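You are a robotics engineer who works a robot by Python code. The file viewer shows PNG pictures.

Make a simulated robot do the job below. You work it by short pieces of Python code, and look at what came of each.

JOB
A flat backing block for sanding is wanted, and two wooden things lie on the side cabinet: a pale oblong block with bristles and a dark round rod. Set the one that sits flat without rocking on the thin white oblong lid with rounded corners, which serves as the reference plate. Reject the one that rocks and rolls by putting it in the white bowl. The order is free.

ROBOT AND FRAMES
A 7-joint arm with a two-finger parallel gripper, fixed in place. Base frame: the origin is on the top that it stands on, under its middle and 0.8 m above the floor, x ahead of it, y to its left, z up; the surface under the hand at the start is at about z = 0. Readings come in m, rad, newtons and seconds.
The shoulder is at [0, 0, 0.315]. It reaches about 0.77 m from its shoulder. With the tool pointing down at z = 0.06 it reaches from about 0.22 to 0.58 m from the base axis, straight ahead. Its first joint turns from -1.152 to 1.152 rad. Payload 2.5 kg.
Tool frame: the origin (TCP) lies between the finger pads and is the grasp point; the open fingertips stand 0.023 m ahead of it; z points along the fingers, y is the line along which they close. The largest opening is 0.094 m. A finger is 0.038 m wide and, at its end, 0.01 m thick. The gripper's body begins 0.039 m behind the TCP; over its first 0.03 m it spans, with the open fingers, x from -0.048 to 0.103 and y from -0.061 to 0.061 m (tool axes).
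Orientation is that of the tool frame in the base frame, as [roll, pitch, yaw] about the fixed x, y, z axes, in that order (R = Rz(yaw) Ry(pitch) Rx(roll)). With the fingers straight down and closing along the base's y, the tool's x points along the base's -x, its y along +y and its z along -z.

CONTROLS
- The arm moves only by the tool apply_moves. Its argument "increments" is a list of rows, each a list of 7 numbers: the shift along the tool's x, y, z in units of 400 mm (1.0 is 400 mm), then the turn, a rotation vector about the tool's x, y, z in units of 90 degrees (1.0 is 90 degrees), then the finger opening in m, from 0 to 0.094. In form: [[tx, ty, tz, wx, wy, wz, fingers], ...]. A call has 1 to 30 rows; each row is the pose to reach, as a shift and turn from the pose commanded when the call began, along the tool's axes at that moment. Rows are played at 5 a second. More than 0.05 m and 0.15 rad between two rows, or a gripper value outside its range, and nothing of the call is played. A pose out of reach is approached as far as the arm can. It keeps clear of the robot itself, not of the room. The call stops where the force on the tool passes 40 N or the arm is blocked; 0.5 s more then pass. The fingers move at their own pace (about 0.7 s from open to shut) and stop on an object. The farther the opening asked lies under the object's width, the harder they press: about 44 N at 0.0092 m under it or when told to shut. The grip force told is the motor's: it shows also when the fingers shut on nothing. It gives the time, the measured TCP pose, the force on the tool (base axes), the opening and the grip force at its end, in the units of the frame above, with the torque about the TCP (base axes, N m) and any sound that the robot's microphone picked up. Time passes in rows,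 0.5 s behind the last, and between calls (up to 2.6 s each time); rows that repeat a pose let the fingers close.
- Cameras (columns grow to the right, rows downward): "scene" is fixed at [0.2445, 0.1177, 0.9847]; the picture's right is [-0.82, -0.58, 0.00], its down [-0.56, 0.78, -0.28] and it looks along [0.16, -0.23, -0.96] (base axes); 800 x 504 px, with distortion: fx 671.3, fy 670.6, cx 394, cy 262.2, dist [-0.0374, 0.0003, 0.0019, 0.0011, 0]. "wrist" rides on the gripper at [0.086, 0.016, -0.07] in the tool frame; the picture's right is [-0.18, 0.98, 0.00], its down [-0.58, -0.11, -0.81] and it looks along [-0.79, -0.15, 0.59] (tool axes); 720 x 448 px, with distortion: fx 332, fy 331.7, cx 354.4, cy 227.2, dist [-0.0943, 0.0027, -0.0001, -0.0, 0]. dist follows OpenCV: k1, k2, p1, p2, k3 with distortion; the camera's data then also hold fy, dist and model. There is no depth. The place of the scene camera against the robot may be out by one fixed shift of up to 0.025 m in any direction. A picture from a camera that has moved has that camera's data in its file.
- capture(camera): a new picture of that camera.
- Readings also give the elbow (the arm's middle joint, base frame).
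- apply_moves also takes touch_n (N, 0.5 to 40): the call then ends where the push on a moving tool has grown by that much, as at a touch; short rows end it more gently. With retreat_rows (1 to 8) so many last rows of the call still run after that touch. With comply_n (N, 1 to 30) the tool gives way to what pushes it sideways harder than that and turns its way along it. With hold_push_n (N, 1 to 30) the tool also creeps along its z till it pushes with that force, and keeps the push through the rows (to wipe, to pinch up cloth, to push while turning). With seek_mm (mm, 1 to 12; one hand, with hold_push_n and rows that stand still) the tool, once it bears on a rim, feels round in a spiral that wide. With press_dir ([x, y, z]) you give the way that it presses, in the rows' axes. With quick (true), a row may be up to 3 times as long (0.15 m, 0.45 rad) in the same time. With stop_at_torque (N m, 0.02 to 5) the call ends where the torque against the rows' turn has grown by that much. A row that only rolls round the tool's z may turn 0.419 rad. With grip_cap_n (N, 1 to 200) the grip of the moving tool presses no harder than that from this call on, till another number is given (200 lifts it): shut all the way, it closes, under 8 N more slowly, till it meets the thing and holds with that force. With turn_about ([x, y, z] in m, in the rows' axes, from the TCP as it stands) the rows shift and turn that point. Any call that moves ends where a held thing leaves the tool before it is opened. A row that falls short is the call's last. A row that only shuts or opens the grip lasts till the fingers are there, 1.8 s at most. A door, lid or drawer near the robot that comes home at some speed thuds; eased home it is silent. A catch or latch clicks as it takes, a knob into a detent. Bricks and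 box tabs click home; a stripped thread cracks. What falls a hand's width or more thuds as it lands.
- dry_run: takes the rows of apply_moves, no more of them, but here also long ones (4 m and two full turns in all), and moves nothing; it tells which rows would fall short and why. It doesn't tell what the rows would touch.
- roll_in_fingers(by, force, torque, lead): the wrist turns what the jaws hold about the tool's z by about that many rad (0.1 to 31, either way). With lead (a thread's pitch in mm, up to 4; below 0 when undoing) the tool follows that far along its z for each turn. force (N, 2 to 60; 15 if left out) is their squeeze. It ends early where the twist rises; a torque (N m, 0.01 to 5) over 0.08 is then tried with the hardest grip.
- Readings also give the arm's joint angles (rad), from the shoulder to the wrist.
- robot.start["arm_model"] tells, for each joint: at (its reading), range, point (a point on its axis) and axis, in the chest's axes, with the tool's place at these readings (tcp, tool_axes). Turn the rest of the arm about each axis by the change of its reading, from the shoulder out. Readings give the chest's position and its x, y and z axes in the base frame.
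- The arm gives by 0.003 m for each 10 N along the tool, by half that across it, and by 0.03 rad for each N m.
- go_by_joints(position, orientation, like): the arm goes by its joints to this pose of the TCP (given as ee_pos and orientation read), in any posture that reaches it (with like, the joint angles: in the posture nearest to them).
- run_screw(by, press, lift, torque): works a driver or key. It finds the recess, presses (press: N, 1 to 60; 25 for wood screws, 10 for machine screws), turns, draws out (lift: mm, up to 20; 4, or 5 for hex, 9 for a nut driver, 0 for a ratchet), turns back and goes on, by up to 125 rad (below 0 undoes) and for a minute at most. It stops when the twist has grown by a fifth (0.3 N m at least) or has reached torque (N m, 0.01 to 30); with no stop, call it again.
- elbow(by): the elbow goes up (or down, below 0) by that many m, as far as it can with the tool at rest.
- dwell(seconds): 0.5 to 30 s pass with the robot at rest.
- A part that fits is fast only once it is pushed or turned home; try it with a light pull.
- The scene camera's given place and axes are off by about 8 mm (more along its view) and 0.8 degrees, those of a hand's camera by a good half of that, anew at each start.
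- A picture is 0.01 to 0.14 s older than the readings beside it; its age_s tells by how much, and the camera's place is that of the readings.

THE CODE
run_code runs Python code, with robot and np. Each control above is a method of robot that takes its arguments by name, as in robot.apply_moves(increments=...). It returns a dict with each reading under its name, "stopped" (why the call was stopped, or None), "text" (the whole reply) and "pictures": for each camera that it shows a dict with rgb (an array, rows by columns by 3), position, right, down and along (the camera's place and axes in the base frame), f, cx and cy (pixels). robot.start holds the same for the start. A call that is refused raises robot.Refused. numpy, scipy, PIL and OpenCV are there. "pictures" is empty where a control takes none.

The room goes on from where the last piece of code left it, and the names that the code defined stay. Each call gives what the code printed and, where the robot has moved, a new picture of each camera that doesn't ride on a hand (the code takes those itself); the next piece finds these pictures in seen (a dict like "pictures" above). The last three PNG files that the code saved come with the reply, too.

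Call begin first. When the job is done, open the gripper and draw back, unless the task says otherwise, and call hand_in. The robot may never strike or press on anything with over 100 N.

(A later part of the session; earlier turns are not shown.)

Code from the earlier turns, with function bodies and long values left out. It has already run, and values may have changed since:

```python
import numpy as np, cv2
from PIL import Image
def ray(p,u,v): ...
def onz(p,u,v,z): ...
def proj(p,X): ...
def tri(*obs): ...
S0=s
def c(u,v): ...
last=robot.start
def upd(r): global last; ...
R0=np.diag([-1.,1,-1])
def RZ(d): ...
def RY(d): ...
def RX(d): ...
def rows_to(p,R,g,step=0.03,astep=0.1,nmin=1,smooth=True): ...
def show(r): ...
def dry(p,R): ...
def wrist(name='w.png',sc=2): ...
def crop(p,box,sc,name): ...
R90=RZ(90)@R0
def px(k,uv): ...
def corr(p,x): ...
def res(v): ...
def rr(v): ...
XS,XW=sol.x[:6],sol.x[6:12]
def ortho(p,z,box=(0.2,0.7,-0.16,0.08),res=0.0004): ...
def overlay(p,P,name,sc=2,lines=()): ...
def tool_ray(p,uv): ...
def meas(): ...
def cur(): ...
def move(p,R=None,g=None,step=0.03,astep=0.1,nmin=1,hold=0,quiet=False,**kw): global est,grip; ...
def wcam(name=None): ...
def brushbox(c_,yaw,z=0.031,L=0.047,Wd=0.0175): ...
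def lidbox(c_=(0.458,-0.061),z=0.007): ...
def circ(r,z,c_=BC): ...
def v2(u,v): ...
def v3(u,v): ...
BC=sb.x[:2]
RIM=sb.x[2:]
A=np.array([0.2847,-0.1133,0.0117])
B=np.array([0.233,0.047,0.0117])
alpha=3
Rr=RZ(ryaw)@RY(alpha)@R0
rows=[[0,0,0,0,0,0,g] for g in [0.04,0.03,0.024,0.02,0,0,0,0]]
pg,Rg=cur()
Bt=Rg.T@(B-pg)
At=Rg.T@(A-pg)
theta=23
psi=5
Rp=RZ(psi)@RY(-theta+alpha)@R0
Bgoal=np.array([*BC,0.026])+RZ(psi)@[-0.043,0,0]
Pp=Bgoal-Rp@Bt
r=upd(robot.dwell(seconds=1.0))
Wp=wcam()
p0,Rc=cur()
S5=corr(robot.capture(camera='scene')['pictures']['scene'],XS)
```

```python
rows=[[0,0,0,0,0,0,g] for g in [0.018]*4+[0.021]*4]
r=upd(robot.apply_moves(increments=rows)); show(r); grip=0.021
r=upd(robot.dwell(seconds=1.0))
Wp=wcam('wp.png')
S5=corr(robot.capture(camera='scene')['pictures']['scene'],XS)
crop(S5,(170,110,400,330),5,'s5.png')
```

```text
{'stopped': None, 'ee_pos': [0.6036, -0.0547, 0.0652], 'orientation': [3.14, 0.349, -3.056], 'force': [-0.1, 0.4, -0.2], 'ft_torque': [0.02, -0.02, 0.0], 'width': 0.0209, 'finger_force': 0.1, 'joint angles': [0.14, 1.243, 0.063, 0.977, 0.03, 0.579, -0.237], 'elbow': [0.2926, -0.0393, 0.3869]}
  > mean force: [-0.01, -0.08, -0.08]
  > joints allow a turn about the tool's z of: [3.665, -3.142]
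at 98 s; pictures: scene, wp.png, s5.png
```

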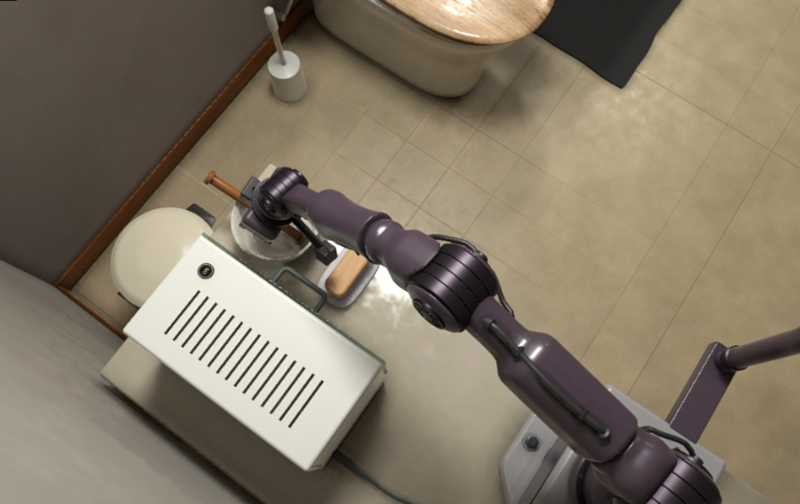

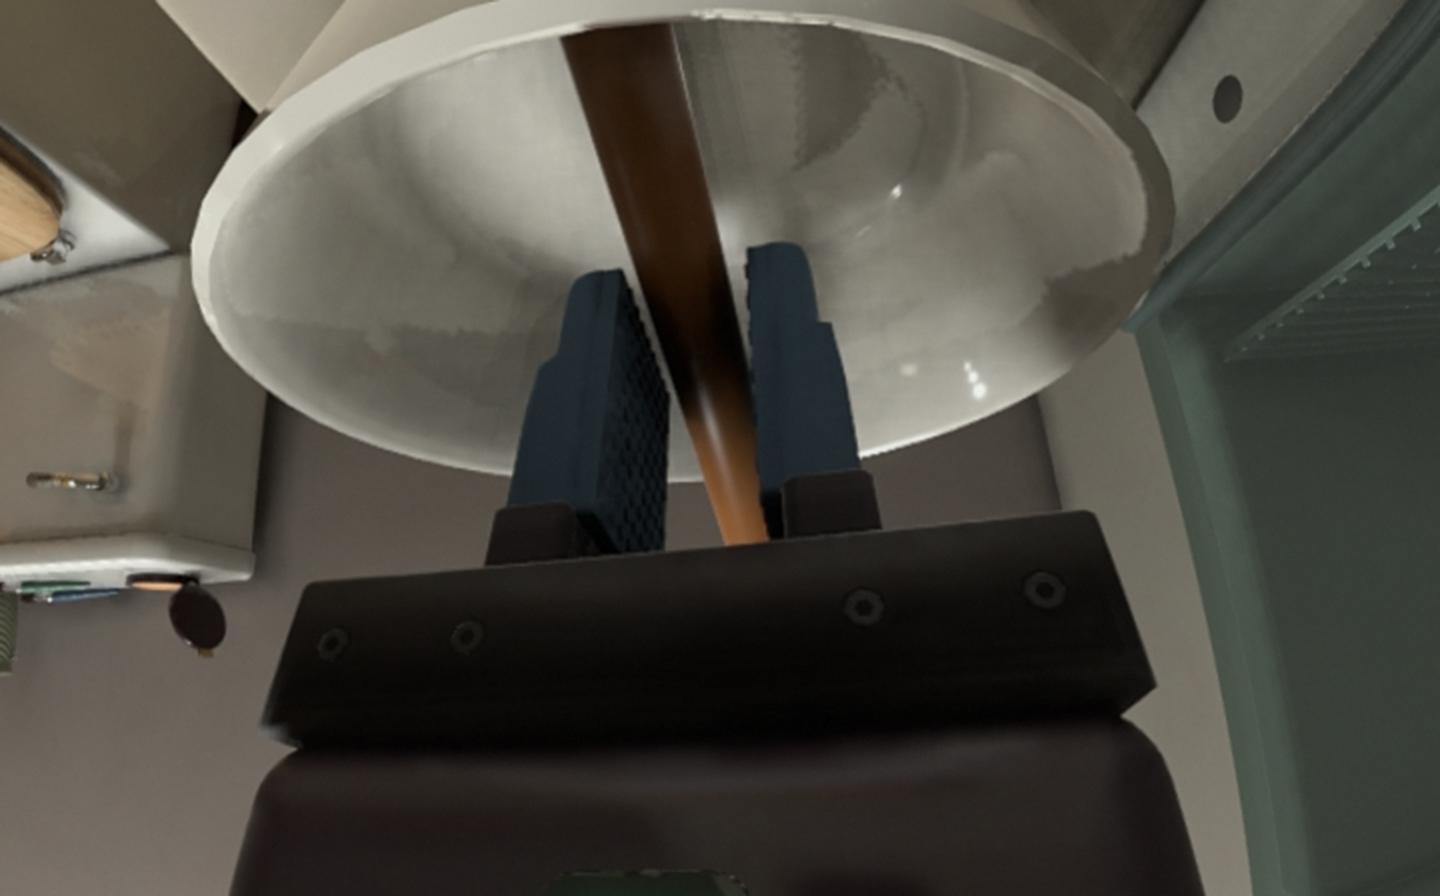

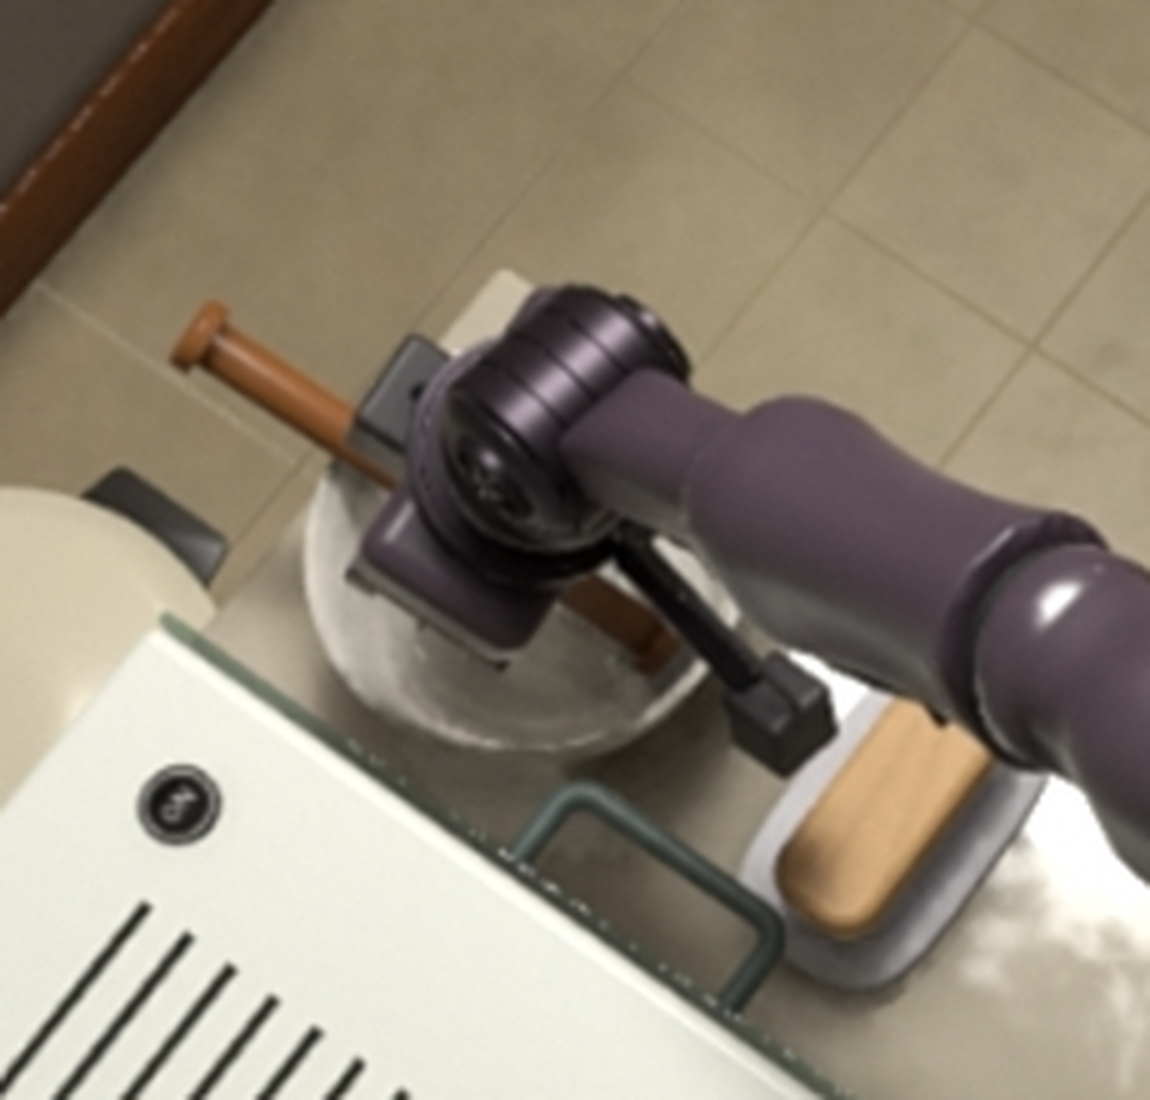

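```python
rows=[[0,0,0,0,0,0,g] for g in [0.026,0.031,0.036,0.036,0.036]]
r=upd(robot.apply_moves(increments=rows)); grip=0.036
r=upd(robot.dwell(seconds=1.5))
p0,Rc=cur()
move(p0+[-0.008,0,0.05],Rp,step=0.006,touch_n=4,quiet=True)
move([0.56,-0.10,0.19],Rp,step=0.015,quiet=True)
move([0.55,-0.18,0.20],RY(-8)@R90,g=0.094,step=0.02,hold=2)
Wf=wcam('wf.png')
S6=robot.capture(camera='scene')['pictures']['scene']
crop(S6,(170,110,400,330),5,'s6.png')
```

```text
{'stopped': None, 'ee_pos': [0.5526, -0.1806, 0.2001], 'orientation': [-3.005, 0.007, -1.565], 'force': [-0.4, 0.2, 1.2], 'ft_torque': [-0.03, 0.0, 0.0], 'width': 0.0939, 'finger_force': 0.0, 'joint angles': [0.496, 1.035, 0.374, 0.932, -0.305, 1.093, -1.77], 'elbow': [0.241, -0.1191, 0.4463]}
  > mean force: [-0.07, -0.24, -0.12]
  > joints allow a turn about the tool's z of: [5.236, -1.396]
at 109 s; pictures: scene, wf.png, s6.png
```

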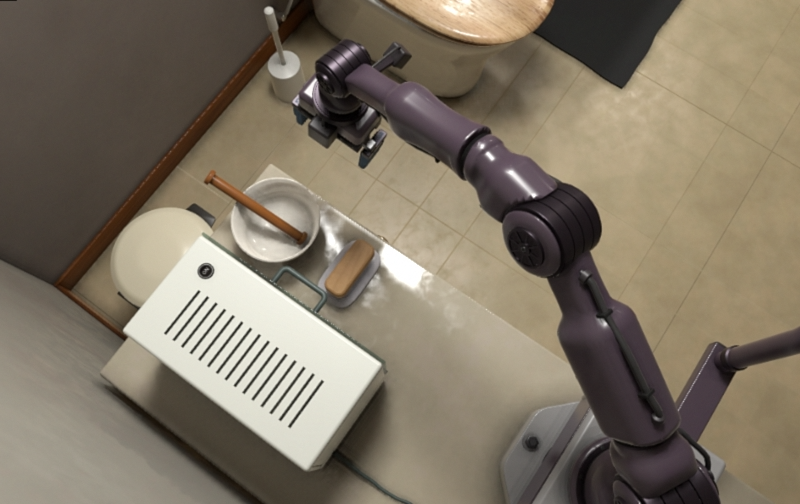

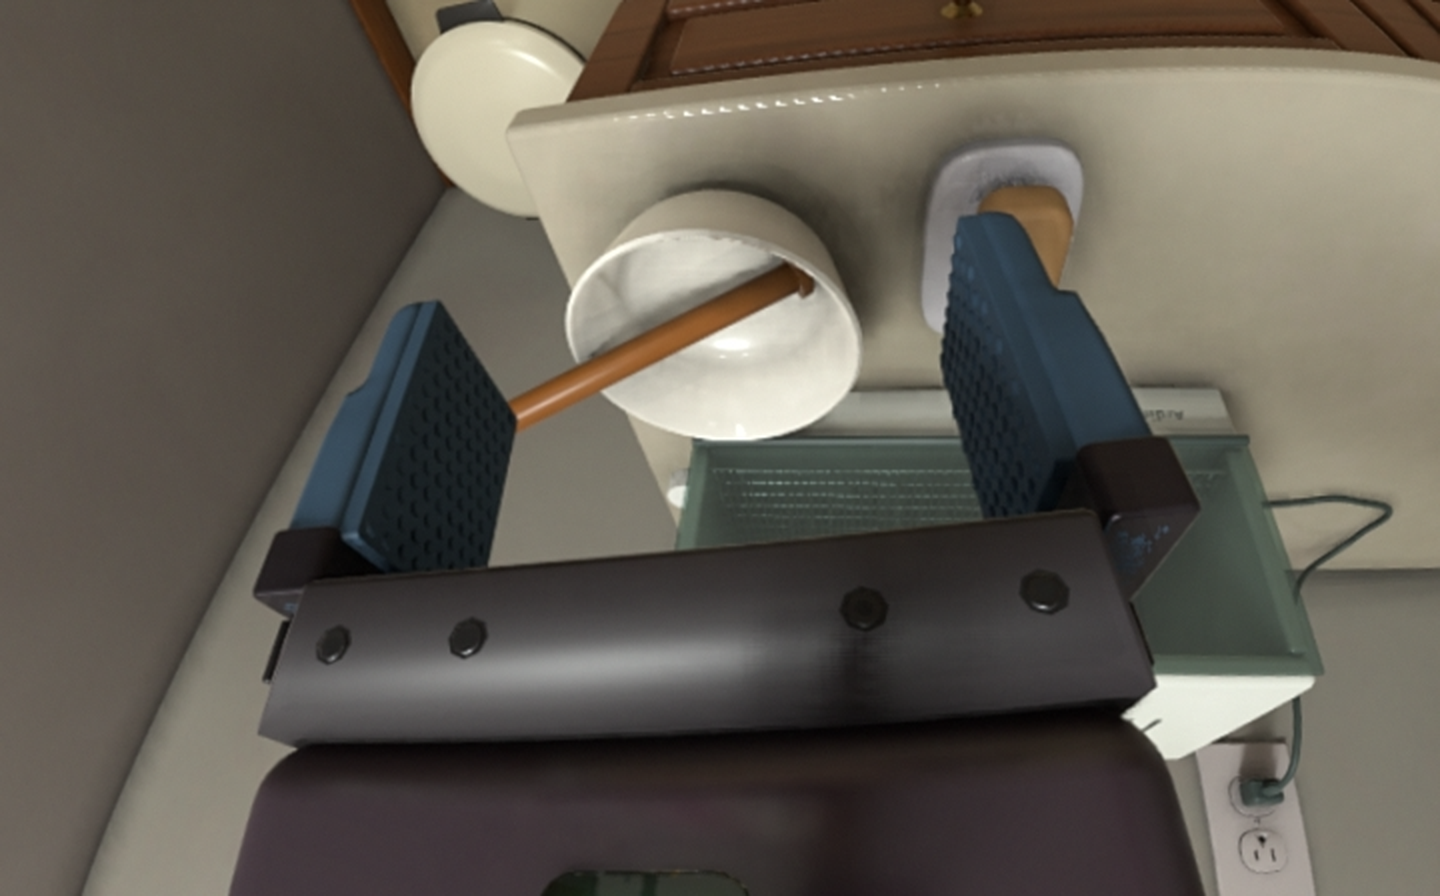

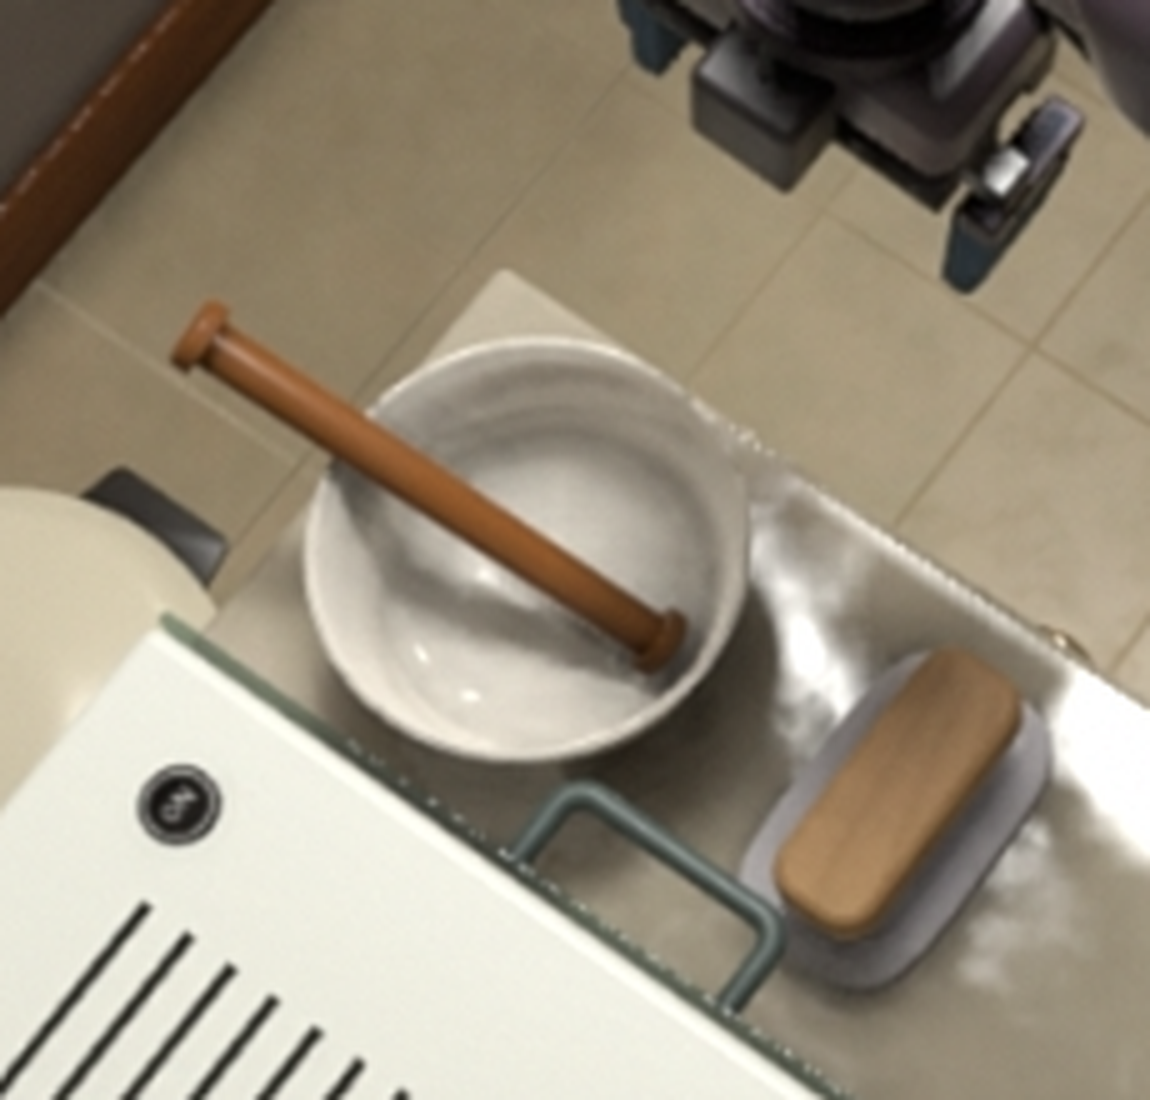

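```python
move([0.32,-0.12,0.28],R0,step=0.025,hold=2)
Sa=robot.capture(camera='scene')['pictures']['scene']
r=upd(robot.dwell(seconds=10)); print(r['text'])
Sb=robot.capture(camera='scene')['pictures']['scene']
box=(170,130,400,330)
ims=[np.array(Image.fromarray(p['rgb']).crop(box).resize((690,600),Image.LANCZOS)) for p in (S0,Sb)]
Image.fromarray(np.hstack(ims)).save('cmp.png')
def rodc(p):
    a=p['rgb'][160:255,195:315].astype(float); m=(a[...,0]>1.6*a[...,2])&(a[...,0]>1.45*a[...,1])&(a[...,0]>70); m[:20,:10]=False
    y,x=np.nonzero(m); return x.mean(),y.mean(),m.sum()
print(rodc(S6),rodc(Sa),rodc(Sb))
Wf=wcam('wf.png')
```

```text
{'stopped': None, 'ee_pos': [0.3198, -0.1206, 0.2806], 'orientation': [3.137, -0.002, -3.14], 'force': [0.8, 0.1, -0.2], 'ft_torque': [-0.03, -0.02, 0.05], 'width': 0.0939, 'finger_force': 0.1, 'joint angles': [0.428, 0.19, 0.075, 2.005, -0.012, 0.949, -0.349], 'elbow': [0.0751, -0.0318, 0.6051]}
  > mean force: [-0.22, -0.13, -0.1]
  > joints allow a turn about the tool's z of: [3.491, -2.793]
t: 122.3
ee_pos: [0.3201, -0.1207, 0.2806]
orientation: [3.138, -0.003, -3.136]
force: [0.7, 0.5, 0.0]
mean force: [0.04, 0.08, -0.05]
ft_torque: [0.0, 0.04, 0.01]
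width: 0.0939
finger_force: 0.1
joint angles: [0.429, 0.192, 0.075, 2.004, -0.014, 0.949, -0.351]
elbow: [0.0751, -0.0318, 0.6051]
chest position: [0.0003, 0.0004, 0.3156]
chest axes: [[1.0, 0.0, 0.0], [0.0, 1.0, 0.0], [0.0, 0.0, 1.0]]
(np.float64(58.02587176602925), np.float64(45.65466816647919), np.int64(889)) (np.float64(59.33839479392625), np.float64(46.52603036876356), np.int64(922)) (np.float64(59.14581066376496), np.float64(46.43634385201306), np.int64(919))
at 122 s; pictures: scene, cmp.png, wf.png
```

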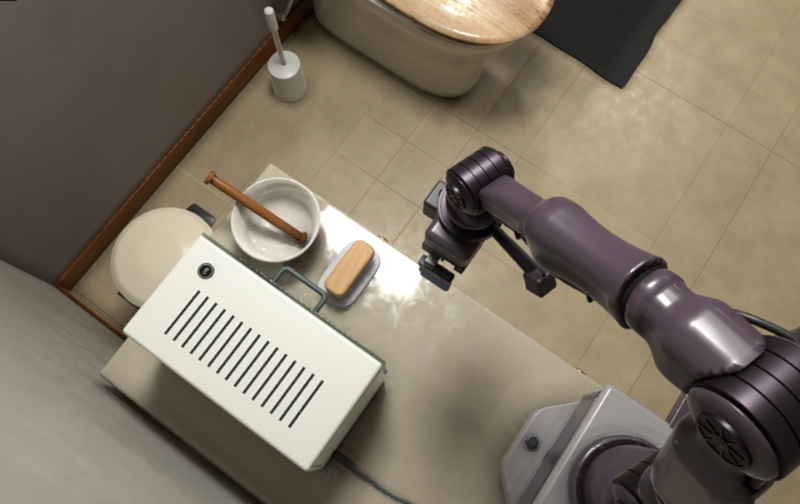

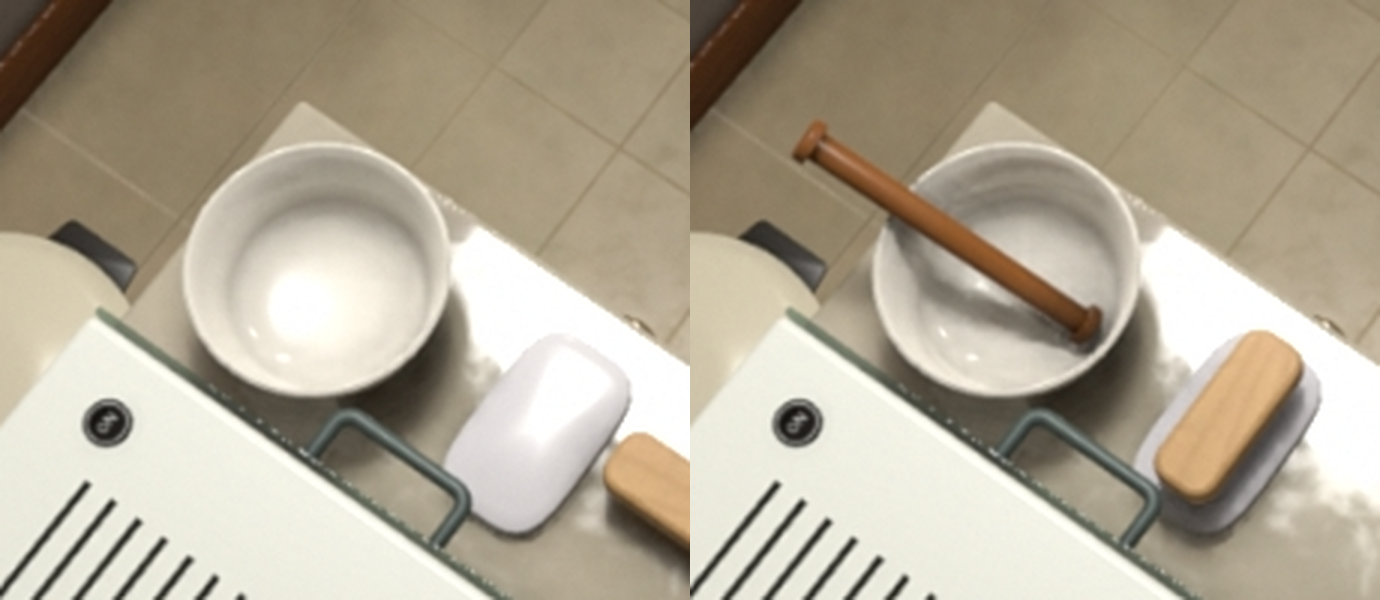

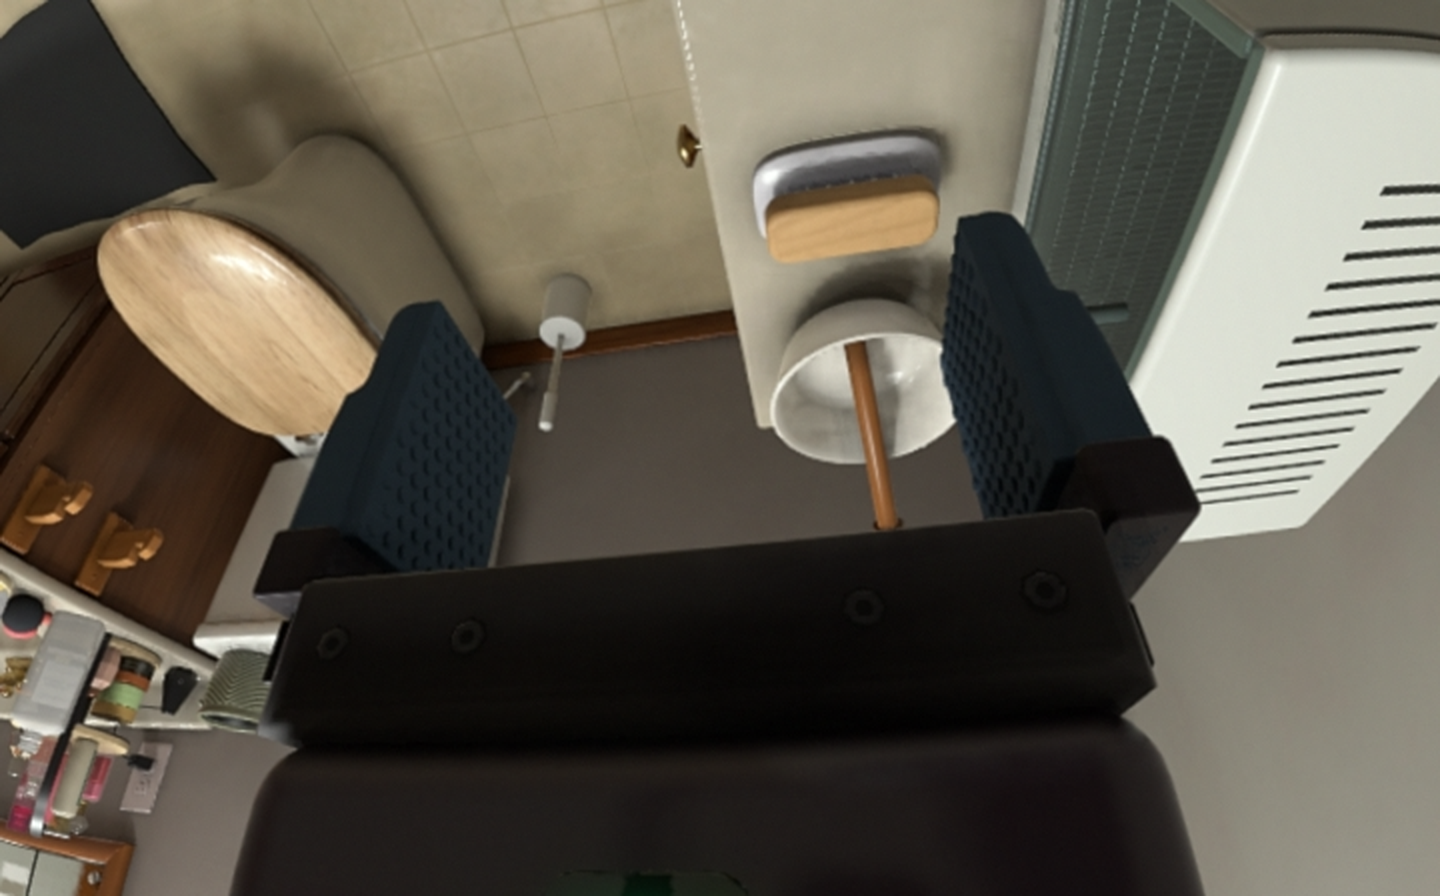

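Request:
hand_in()

```text
Handed in.
```

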